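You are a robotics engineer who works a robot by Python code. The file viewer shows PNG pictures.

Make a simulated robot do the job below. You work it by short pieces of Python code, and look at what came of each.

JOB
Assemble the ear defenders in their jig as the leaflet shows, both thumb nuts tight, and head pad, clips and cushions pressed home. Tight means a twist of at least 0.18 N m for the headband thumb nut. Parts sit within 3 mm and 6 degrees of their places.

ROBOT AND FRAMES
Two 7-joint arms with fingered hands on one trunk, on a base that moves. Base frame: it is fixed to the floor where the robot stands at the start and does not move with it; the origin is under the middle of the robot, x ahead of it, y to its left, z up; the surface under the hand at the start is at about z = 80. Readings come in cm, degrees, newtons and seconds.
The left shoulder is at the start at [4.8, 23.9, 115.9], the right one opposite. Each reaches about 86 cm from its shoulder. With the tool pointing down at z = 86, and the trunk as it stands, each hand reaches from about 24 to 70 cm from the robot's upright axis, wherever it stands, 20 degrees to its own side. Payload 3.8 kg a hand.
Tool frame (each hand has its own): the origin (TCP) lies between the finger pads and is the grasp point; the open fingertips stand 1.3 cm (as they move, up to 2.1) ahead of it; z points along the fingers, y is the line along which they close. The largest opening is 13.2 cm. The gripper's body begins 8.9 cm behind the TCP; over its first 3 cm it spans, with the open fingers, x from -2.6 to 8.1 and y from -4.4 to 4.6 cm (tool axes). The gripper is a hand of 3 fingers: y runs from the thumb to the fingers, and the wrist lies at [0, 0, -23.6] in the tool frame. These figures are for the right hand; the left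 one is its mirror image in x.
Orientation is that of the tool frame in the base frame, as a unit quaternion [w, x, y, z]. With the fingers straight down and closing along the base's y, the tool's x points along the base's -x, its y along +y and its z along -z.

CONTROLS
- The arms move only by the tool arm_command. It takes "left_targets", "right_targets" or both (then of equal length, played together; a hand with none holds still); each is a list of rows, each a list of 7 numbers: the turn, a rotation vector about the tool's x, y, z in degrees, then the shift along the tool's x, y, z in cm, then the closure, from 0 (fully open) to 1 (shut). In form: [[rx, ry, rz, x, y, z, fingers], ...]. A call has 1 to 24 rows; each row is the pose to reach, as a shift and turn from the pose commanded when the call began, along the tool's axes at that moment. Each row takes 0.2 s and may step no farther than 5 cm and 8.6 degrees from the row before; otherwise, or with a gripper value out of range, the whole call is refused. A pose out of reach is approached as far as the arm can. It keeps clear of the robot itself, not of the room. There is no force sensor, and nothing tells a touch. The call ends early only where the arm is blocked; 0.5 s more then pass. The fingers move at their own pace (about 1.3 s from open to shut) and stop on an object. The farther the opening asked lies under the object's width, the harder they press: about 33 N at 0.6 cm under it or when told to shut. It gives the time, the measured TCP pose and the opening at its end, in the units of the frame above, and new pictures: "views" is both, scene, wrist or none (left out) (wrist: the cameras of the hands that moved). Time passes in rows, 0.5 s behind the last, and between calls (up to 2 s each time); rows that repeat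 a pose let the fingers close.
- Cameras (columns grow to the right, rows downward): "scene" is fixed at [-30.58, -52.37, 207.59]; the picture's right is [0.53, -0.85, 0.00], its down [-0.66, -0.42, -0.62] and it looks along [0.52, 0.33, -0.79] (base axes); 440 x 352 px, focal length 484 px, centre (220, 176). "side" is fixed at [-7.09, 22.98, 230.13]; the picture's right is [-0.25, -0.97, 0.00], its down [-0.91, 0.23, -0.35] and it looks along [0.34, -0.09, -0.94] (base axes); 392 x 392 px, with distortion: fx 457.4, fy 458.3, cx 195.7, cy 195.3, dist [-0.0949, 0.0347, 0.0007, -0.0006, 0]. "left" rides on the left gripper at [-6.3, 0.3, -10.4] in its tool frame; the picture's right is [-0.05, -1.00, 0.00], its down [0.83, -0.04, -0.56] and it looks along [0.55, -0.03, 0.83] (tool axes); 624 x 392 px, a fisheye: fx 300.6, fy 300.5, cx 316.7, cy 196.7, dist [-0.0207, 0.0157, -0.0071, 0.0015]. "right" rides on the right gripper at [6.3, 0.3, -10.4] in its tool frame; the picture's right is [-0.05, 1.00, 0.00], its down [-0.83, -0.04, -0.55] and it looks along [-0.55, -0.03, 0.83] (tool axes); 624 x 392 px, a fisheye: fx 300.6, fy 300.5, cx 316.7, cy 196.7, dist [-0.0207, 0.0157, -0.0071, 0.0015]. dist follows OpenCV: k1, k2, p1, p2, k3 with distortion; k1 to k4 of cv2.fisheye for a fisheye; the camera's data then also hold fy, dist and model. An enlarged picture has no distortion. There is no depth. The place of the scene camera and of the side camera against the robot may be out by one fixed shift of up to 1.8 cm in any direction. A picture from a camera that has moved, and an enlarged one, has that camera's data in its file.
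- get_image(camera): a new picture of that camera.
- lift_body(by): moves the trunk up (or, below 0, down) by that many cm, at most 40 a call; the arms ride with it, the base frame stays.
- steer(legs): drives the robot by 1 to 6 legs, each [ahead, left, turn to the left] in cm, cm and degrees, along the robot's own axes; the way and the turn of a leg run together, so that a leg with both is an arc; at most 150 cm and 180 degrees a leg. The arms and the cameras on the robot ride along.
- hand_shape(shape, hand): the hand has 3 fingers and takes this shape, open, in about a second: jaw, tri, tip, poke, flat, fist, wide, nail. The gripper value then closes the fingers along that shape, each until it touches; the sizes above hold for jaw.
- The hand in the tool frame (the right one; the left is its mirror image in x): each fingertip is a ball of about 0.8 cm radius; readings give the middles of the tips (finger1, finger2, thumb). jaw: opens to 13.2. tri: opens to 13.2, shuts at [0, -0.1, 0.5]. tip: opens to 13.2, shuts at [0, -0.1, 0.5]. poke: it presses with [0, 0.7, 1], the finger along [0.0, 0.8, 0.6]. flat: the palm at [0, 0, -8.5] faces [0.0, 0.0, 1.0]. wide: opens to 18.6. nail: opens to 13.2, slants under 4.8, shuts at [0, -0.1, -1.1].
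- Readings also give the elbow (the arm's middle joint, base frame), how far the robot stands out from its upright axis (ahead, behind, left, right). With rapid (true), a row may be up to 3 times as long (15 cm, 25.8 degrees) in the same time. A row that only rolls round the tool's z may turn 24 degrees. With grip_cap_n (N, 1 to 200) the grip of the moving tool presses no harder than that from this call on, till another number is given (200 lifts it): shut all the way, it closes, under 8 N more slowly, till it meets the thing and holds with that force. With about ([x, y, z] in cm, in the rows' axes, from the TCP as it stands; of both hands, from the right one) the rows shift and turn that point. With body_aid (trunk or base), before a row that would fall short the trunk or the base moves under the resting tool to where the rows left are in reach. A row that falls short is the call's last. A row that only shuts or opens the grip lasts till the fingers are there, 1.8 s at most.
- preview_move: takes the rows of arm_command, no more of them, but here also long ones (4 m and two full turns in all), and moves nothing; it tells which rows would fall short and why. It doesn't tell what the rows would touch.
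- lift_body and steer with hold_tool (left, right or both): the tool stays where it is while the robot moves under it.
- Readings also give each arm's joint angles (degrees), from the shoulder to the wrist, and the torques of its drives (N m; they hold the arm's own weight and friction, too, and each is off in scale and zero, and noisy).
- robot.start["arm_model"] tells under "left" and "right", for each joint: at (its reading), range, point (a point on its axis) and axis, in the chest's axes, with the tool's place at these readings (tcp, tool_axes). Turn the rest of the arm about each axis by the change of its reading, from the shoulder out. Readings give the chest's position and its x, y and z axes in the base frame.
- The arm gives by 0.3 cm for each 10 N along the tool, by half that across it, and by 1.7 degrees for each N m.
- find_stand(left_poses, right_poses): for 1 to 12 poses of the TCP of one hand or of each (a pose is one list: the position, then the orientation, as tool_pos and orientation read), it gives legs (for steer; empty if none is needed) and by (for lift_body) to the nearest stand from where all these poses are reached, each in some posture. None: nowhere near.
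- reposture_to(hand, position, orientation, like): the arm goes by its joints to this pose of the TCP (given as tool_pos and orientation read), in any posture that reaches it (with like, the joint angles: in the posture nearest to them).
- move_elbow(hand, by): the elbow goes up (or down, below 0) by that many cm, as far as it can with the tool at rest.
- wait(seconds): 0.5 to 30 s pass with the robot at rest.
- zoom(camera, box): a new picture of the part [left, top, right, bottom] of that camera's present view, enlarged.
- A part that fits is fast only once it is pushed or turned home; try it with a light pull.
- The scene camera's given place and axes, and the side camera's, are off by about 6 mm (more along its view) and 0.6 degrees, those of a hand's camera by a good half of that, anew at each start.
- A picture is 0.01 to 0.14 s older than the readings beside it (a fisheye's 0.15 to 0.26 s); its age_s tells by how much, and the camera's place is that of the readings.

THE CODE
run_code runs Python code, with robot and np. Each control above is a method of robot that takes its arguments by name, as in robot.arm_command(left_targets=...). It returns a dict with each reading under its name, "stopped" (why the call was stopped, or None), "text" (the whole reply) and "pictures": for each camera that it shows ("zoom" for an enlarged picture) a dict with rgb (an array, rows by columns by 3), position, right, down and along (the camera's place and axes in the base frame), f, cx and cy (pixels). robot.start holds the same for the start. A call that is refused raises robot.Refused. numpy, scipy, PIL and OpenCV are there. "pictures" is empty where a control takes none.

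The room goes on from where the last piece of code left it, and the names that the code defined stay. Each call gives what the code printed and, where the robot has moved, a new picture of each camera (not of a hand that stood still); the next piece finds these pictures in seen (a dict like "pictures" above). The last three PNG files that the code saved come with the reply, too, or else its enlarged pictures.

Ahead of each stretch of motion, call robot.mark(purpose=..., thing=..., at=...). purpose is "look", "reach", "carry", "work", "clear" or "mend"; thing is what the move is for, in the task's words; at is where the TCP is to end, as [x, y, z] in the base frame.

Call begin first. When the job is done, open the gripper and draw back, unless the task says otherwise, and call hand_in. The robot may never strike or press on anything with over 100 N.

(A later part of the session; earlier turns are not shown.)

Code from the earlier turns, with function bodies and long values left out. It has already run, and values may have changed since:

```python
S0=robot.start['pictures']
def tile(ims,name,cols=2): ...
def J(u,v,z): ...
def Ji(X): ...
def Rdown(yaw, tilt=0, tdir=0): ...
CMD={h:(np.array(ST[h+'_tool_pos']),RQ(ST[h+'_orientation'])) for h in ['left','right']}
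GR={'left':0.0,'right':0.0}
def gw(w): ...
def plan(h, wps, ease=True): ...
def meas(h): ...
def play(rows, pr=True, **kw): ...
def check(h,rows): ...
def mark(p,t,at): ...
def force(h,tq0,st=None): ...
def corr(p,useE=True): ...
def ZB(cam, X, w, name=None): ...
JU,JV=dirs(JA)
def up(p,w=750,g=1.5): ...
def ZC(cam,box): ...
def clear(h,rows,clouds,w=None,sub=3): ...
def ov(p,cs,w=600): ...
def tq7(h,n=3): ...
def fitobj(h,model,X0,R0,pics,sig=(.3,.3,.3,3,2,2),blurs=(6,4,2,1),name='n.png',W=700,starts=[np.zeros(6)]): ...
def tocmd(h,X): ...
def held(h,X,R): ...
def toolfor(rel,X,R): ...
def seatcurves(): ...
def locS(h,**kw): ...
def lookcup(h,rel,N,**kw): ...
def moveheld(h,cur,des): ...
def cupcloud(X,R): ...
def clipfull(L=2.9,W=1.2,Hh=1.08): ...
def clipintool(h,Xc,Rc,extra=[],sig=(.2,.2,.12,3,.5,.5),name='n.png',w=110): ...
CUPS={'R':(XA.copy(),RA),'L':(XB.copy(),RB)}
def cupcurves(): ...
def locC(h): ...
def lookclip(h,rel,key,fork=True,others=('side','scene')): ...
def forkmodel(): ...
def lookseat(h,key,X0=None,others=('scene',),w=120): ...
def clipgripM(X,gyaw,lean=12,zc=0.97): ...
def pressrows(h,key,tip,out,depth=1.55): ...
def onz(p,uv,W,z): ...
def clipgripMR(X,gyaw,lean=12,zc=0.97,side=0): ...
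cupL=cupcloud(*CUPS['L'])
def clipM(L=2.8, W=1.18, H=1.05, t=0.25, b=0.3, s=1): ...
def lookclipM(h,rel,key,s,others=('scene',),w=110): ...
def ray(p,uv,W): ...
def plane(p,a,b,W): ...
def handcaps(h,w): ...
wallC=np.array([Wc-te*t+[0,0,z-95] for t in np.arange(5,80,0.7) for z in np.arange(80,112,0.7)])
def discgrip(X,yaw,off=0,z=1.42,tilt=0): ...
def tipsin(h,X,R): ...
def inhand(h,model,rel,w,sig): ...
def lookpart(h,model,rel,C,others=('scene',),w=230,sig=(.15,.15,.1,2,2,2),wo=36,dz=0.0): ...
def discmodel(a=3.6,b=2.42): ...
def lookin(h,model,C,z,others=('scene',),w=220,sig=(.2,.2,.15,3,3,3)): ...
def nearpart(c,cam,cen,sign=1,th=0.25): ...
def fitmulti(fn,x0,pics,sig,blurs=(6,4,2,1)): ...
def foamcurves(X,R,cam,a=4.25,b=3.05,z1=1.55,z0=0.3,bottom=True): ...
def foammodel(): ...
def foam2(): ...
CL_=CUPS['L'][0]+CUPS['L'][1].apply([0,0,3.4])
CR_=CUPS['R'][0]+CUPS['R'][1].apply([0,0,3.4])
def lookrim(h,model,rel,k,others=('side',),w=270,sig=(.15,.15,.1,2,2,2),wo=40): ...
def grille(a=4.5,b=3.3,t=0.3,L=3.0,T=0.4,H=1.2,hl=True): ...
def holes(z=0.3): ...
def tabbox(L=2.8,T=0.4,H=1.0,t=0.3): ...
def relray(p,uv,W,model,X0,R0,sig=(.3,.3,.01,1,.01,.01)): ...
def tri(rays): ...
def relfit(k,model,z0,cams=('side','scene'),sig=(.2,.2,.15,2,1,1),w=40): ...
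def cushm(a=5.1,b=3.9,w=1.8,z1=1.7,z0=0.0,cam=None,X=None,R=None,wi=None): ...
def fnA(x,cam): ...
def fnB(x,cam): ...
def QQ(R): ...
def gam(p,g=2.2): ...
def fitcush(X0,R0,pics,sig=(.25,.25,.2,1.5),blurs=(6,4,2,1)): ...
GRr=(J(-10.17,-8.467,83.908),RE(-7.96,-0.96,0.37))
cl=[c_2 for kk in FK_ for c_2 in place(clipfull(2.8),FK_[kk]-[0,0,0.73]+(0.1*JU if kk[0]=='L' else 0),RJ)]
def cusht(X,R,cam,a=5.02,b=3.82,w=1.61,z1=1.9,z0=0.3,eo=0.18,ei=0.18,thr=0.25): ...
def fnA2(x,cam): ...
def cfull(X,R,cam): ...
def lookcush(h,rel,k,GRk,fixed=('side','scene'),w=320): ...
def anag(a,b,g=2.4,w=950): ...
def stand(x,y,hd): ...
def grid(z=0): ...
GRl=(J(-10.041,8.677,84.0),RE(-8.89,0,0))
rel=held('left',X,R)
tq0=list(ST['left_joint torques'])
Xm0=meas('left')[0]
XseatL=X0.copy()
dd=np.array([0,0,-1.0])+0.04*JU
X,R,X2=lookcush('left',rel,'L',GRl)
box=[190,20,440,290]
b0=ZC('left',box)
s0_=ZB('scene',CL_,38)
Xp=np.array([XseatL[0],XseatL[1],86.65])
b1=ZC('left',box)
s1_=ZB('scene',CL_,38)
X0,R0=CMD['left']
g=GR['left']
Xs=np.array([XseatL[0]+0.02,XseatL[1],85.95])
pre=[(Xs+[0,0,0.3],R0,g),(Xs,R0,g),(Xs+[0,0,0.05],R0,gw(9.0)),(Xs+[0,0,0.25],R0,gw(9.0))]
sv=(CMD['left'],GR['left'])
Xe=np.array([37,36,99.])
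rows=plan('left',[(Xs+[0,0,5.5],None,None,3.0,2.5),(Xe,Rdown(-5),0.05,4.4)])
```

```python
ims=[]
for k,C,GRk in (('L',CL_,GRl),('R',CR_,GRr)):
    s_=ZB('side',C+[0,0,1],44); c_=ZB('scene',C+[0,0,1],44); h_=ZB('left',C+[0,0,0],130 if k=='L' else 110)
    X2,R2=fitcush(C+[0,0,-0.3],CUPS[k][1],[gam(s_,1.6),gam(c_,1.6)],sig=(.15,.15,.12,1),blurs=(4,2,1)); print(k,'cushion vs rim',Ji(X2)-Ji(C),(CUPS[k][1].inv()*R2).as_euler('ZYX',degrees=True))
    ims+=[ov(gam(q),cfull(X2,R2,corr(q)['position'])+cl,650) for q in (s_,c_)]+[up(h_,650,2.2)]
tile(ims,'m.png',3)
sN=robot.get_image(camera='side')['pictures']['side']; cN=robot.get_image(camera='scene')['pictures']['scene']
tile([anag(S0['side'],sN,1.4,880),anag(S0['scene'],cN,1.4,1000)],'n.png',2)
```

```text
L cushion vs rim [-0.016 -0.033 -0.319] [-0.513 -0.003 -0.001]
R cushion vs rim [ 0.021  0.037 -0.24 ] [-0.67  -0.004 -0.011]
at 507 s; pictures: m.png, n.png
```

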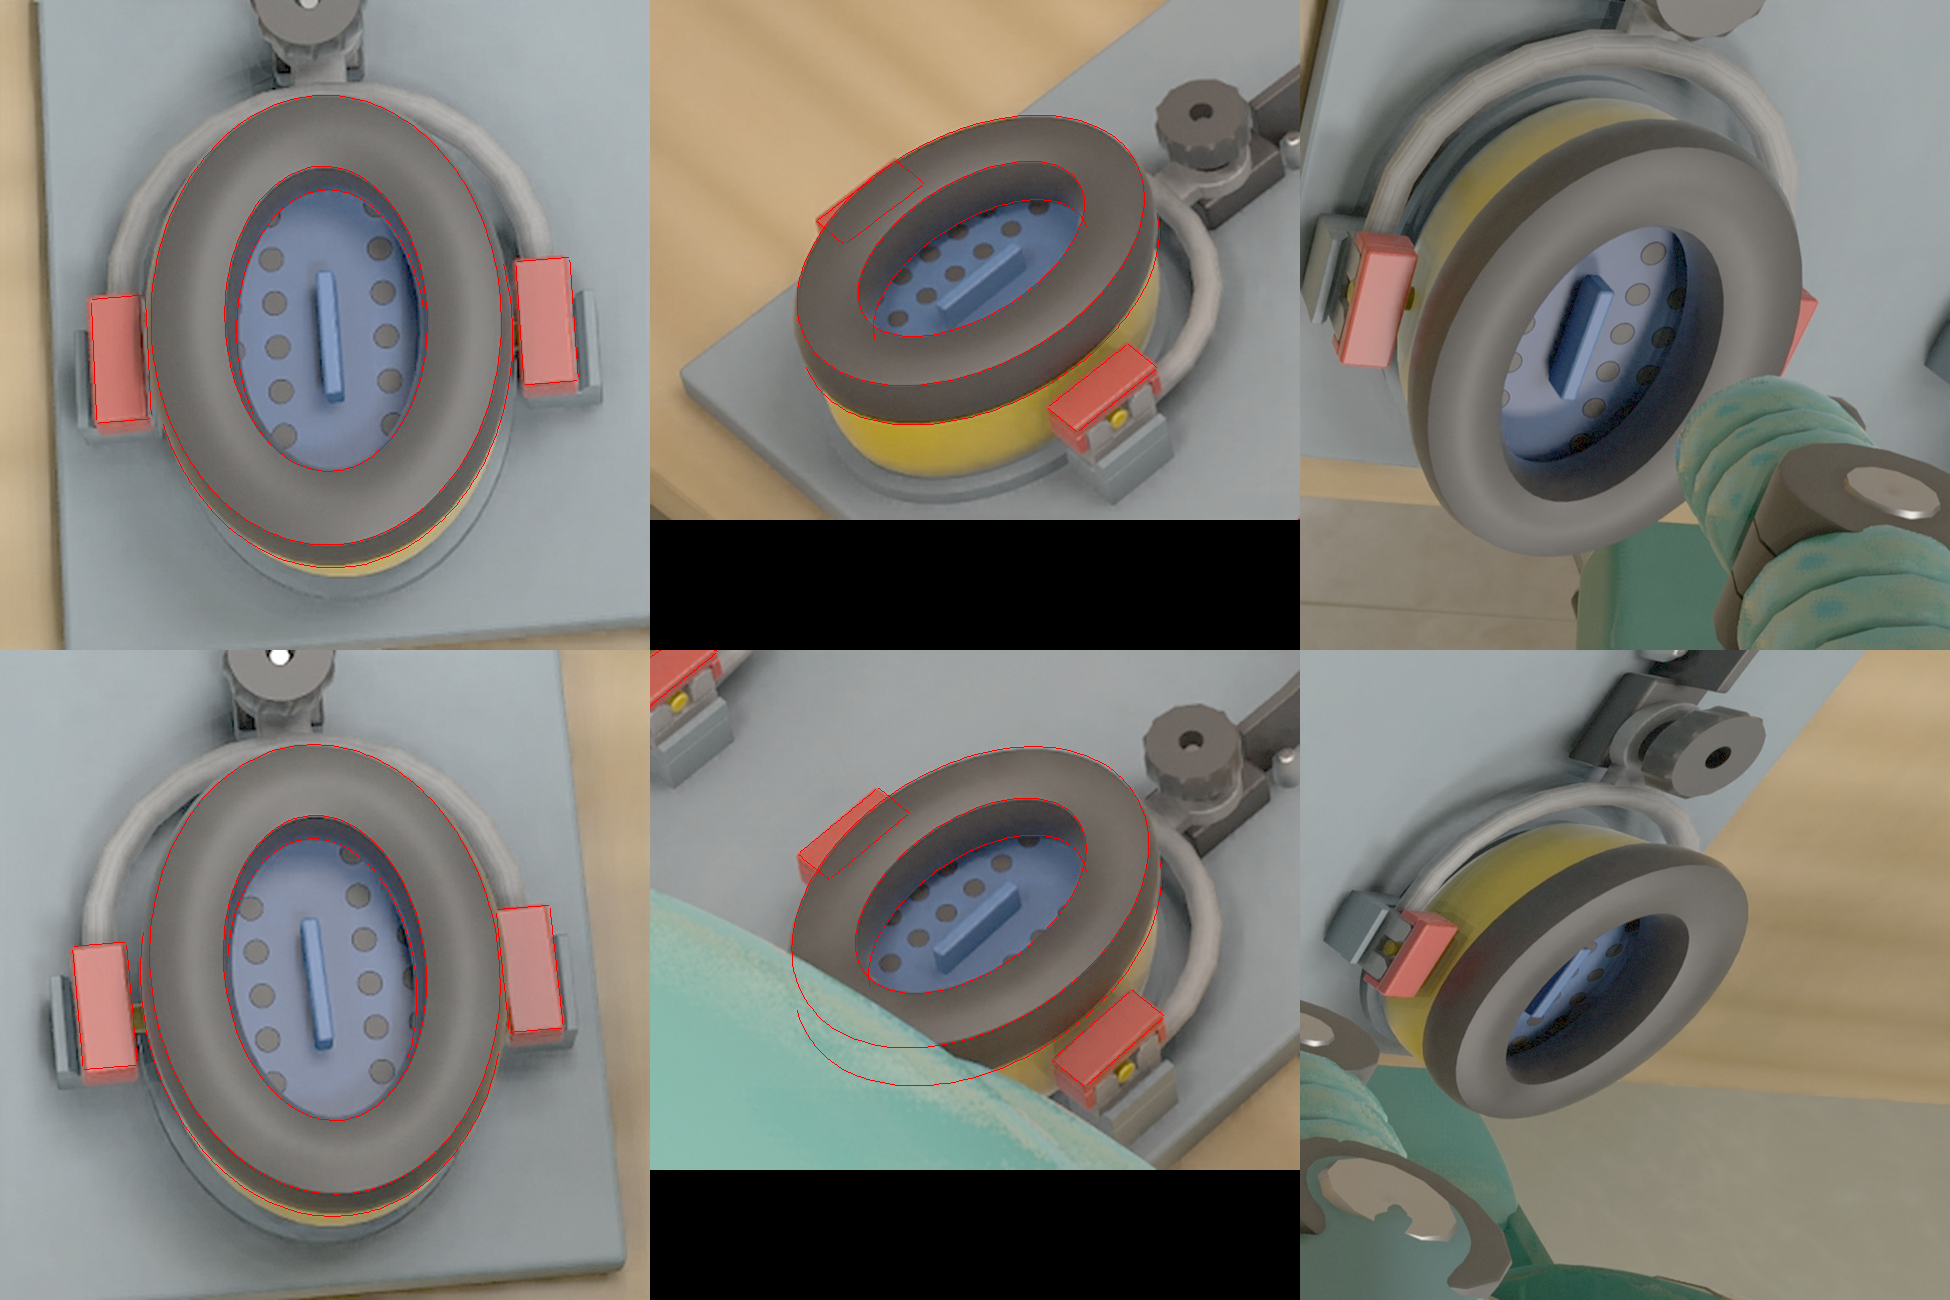

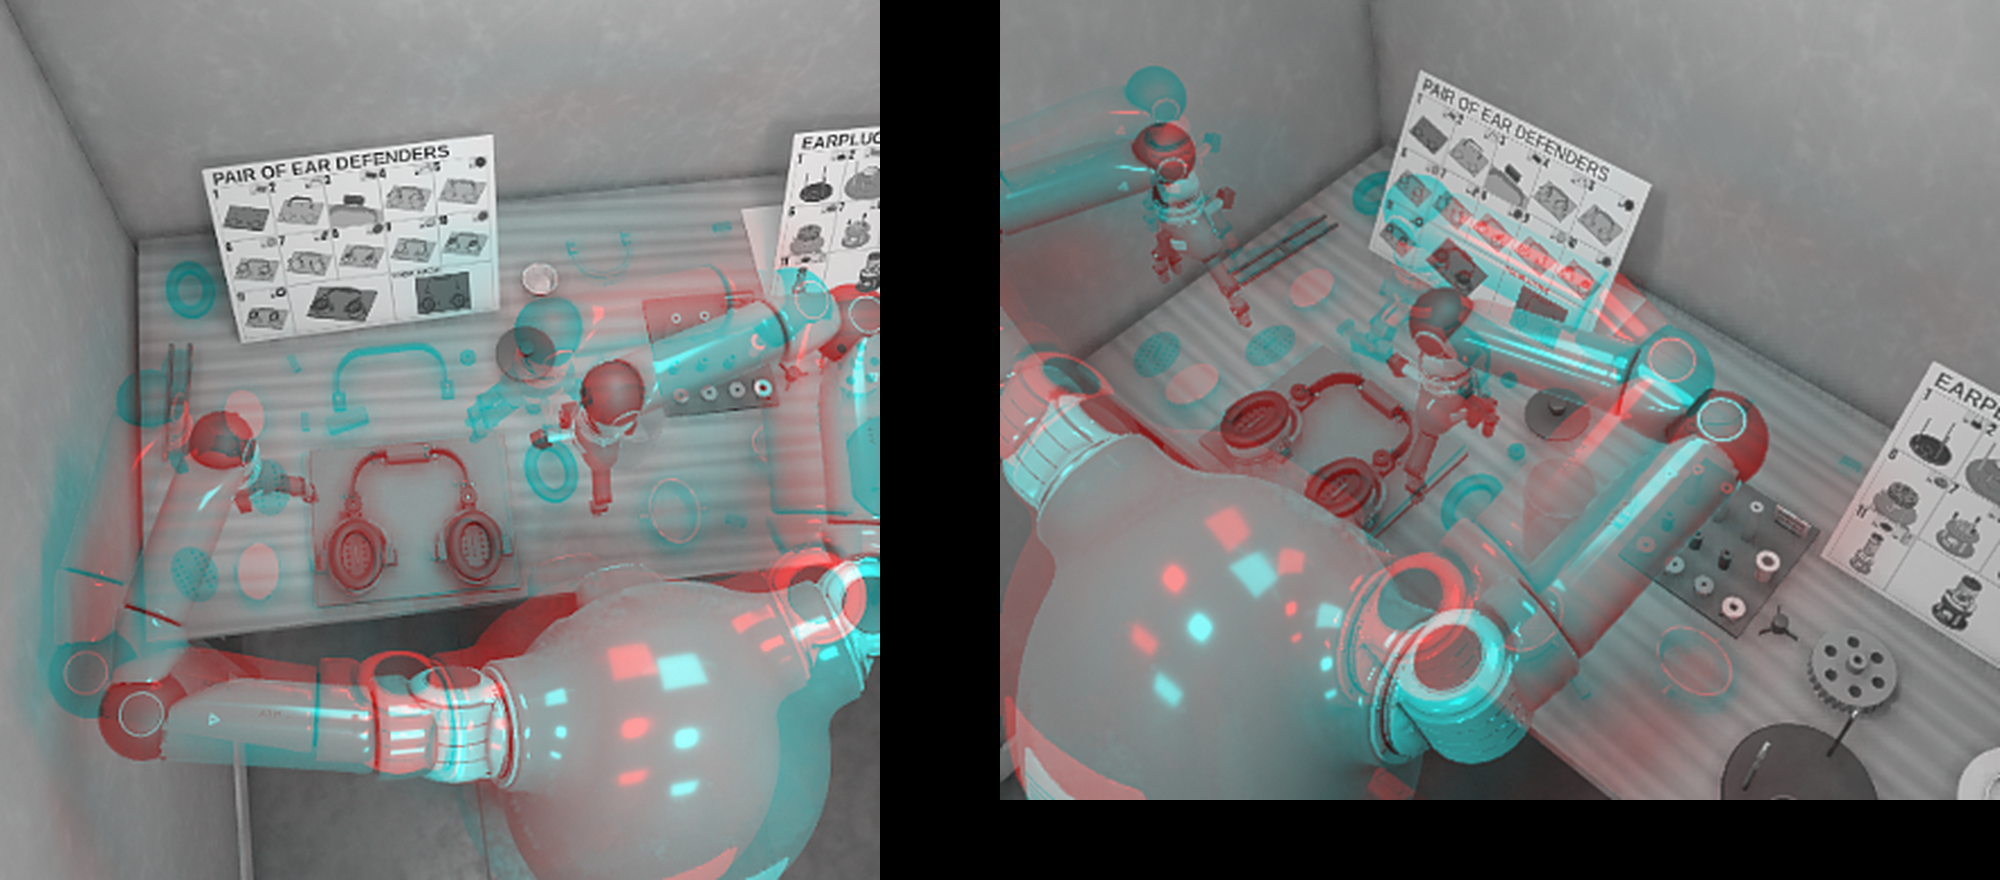

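Request:
hand_in()

```text
Handed in.
```

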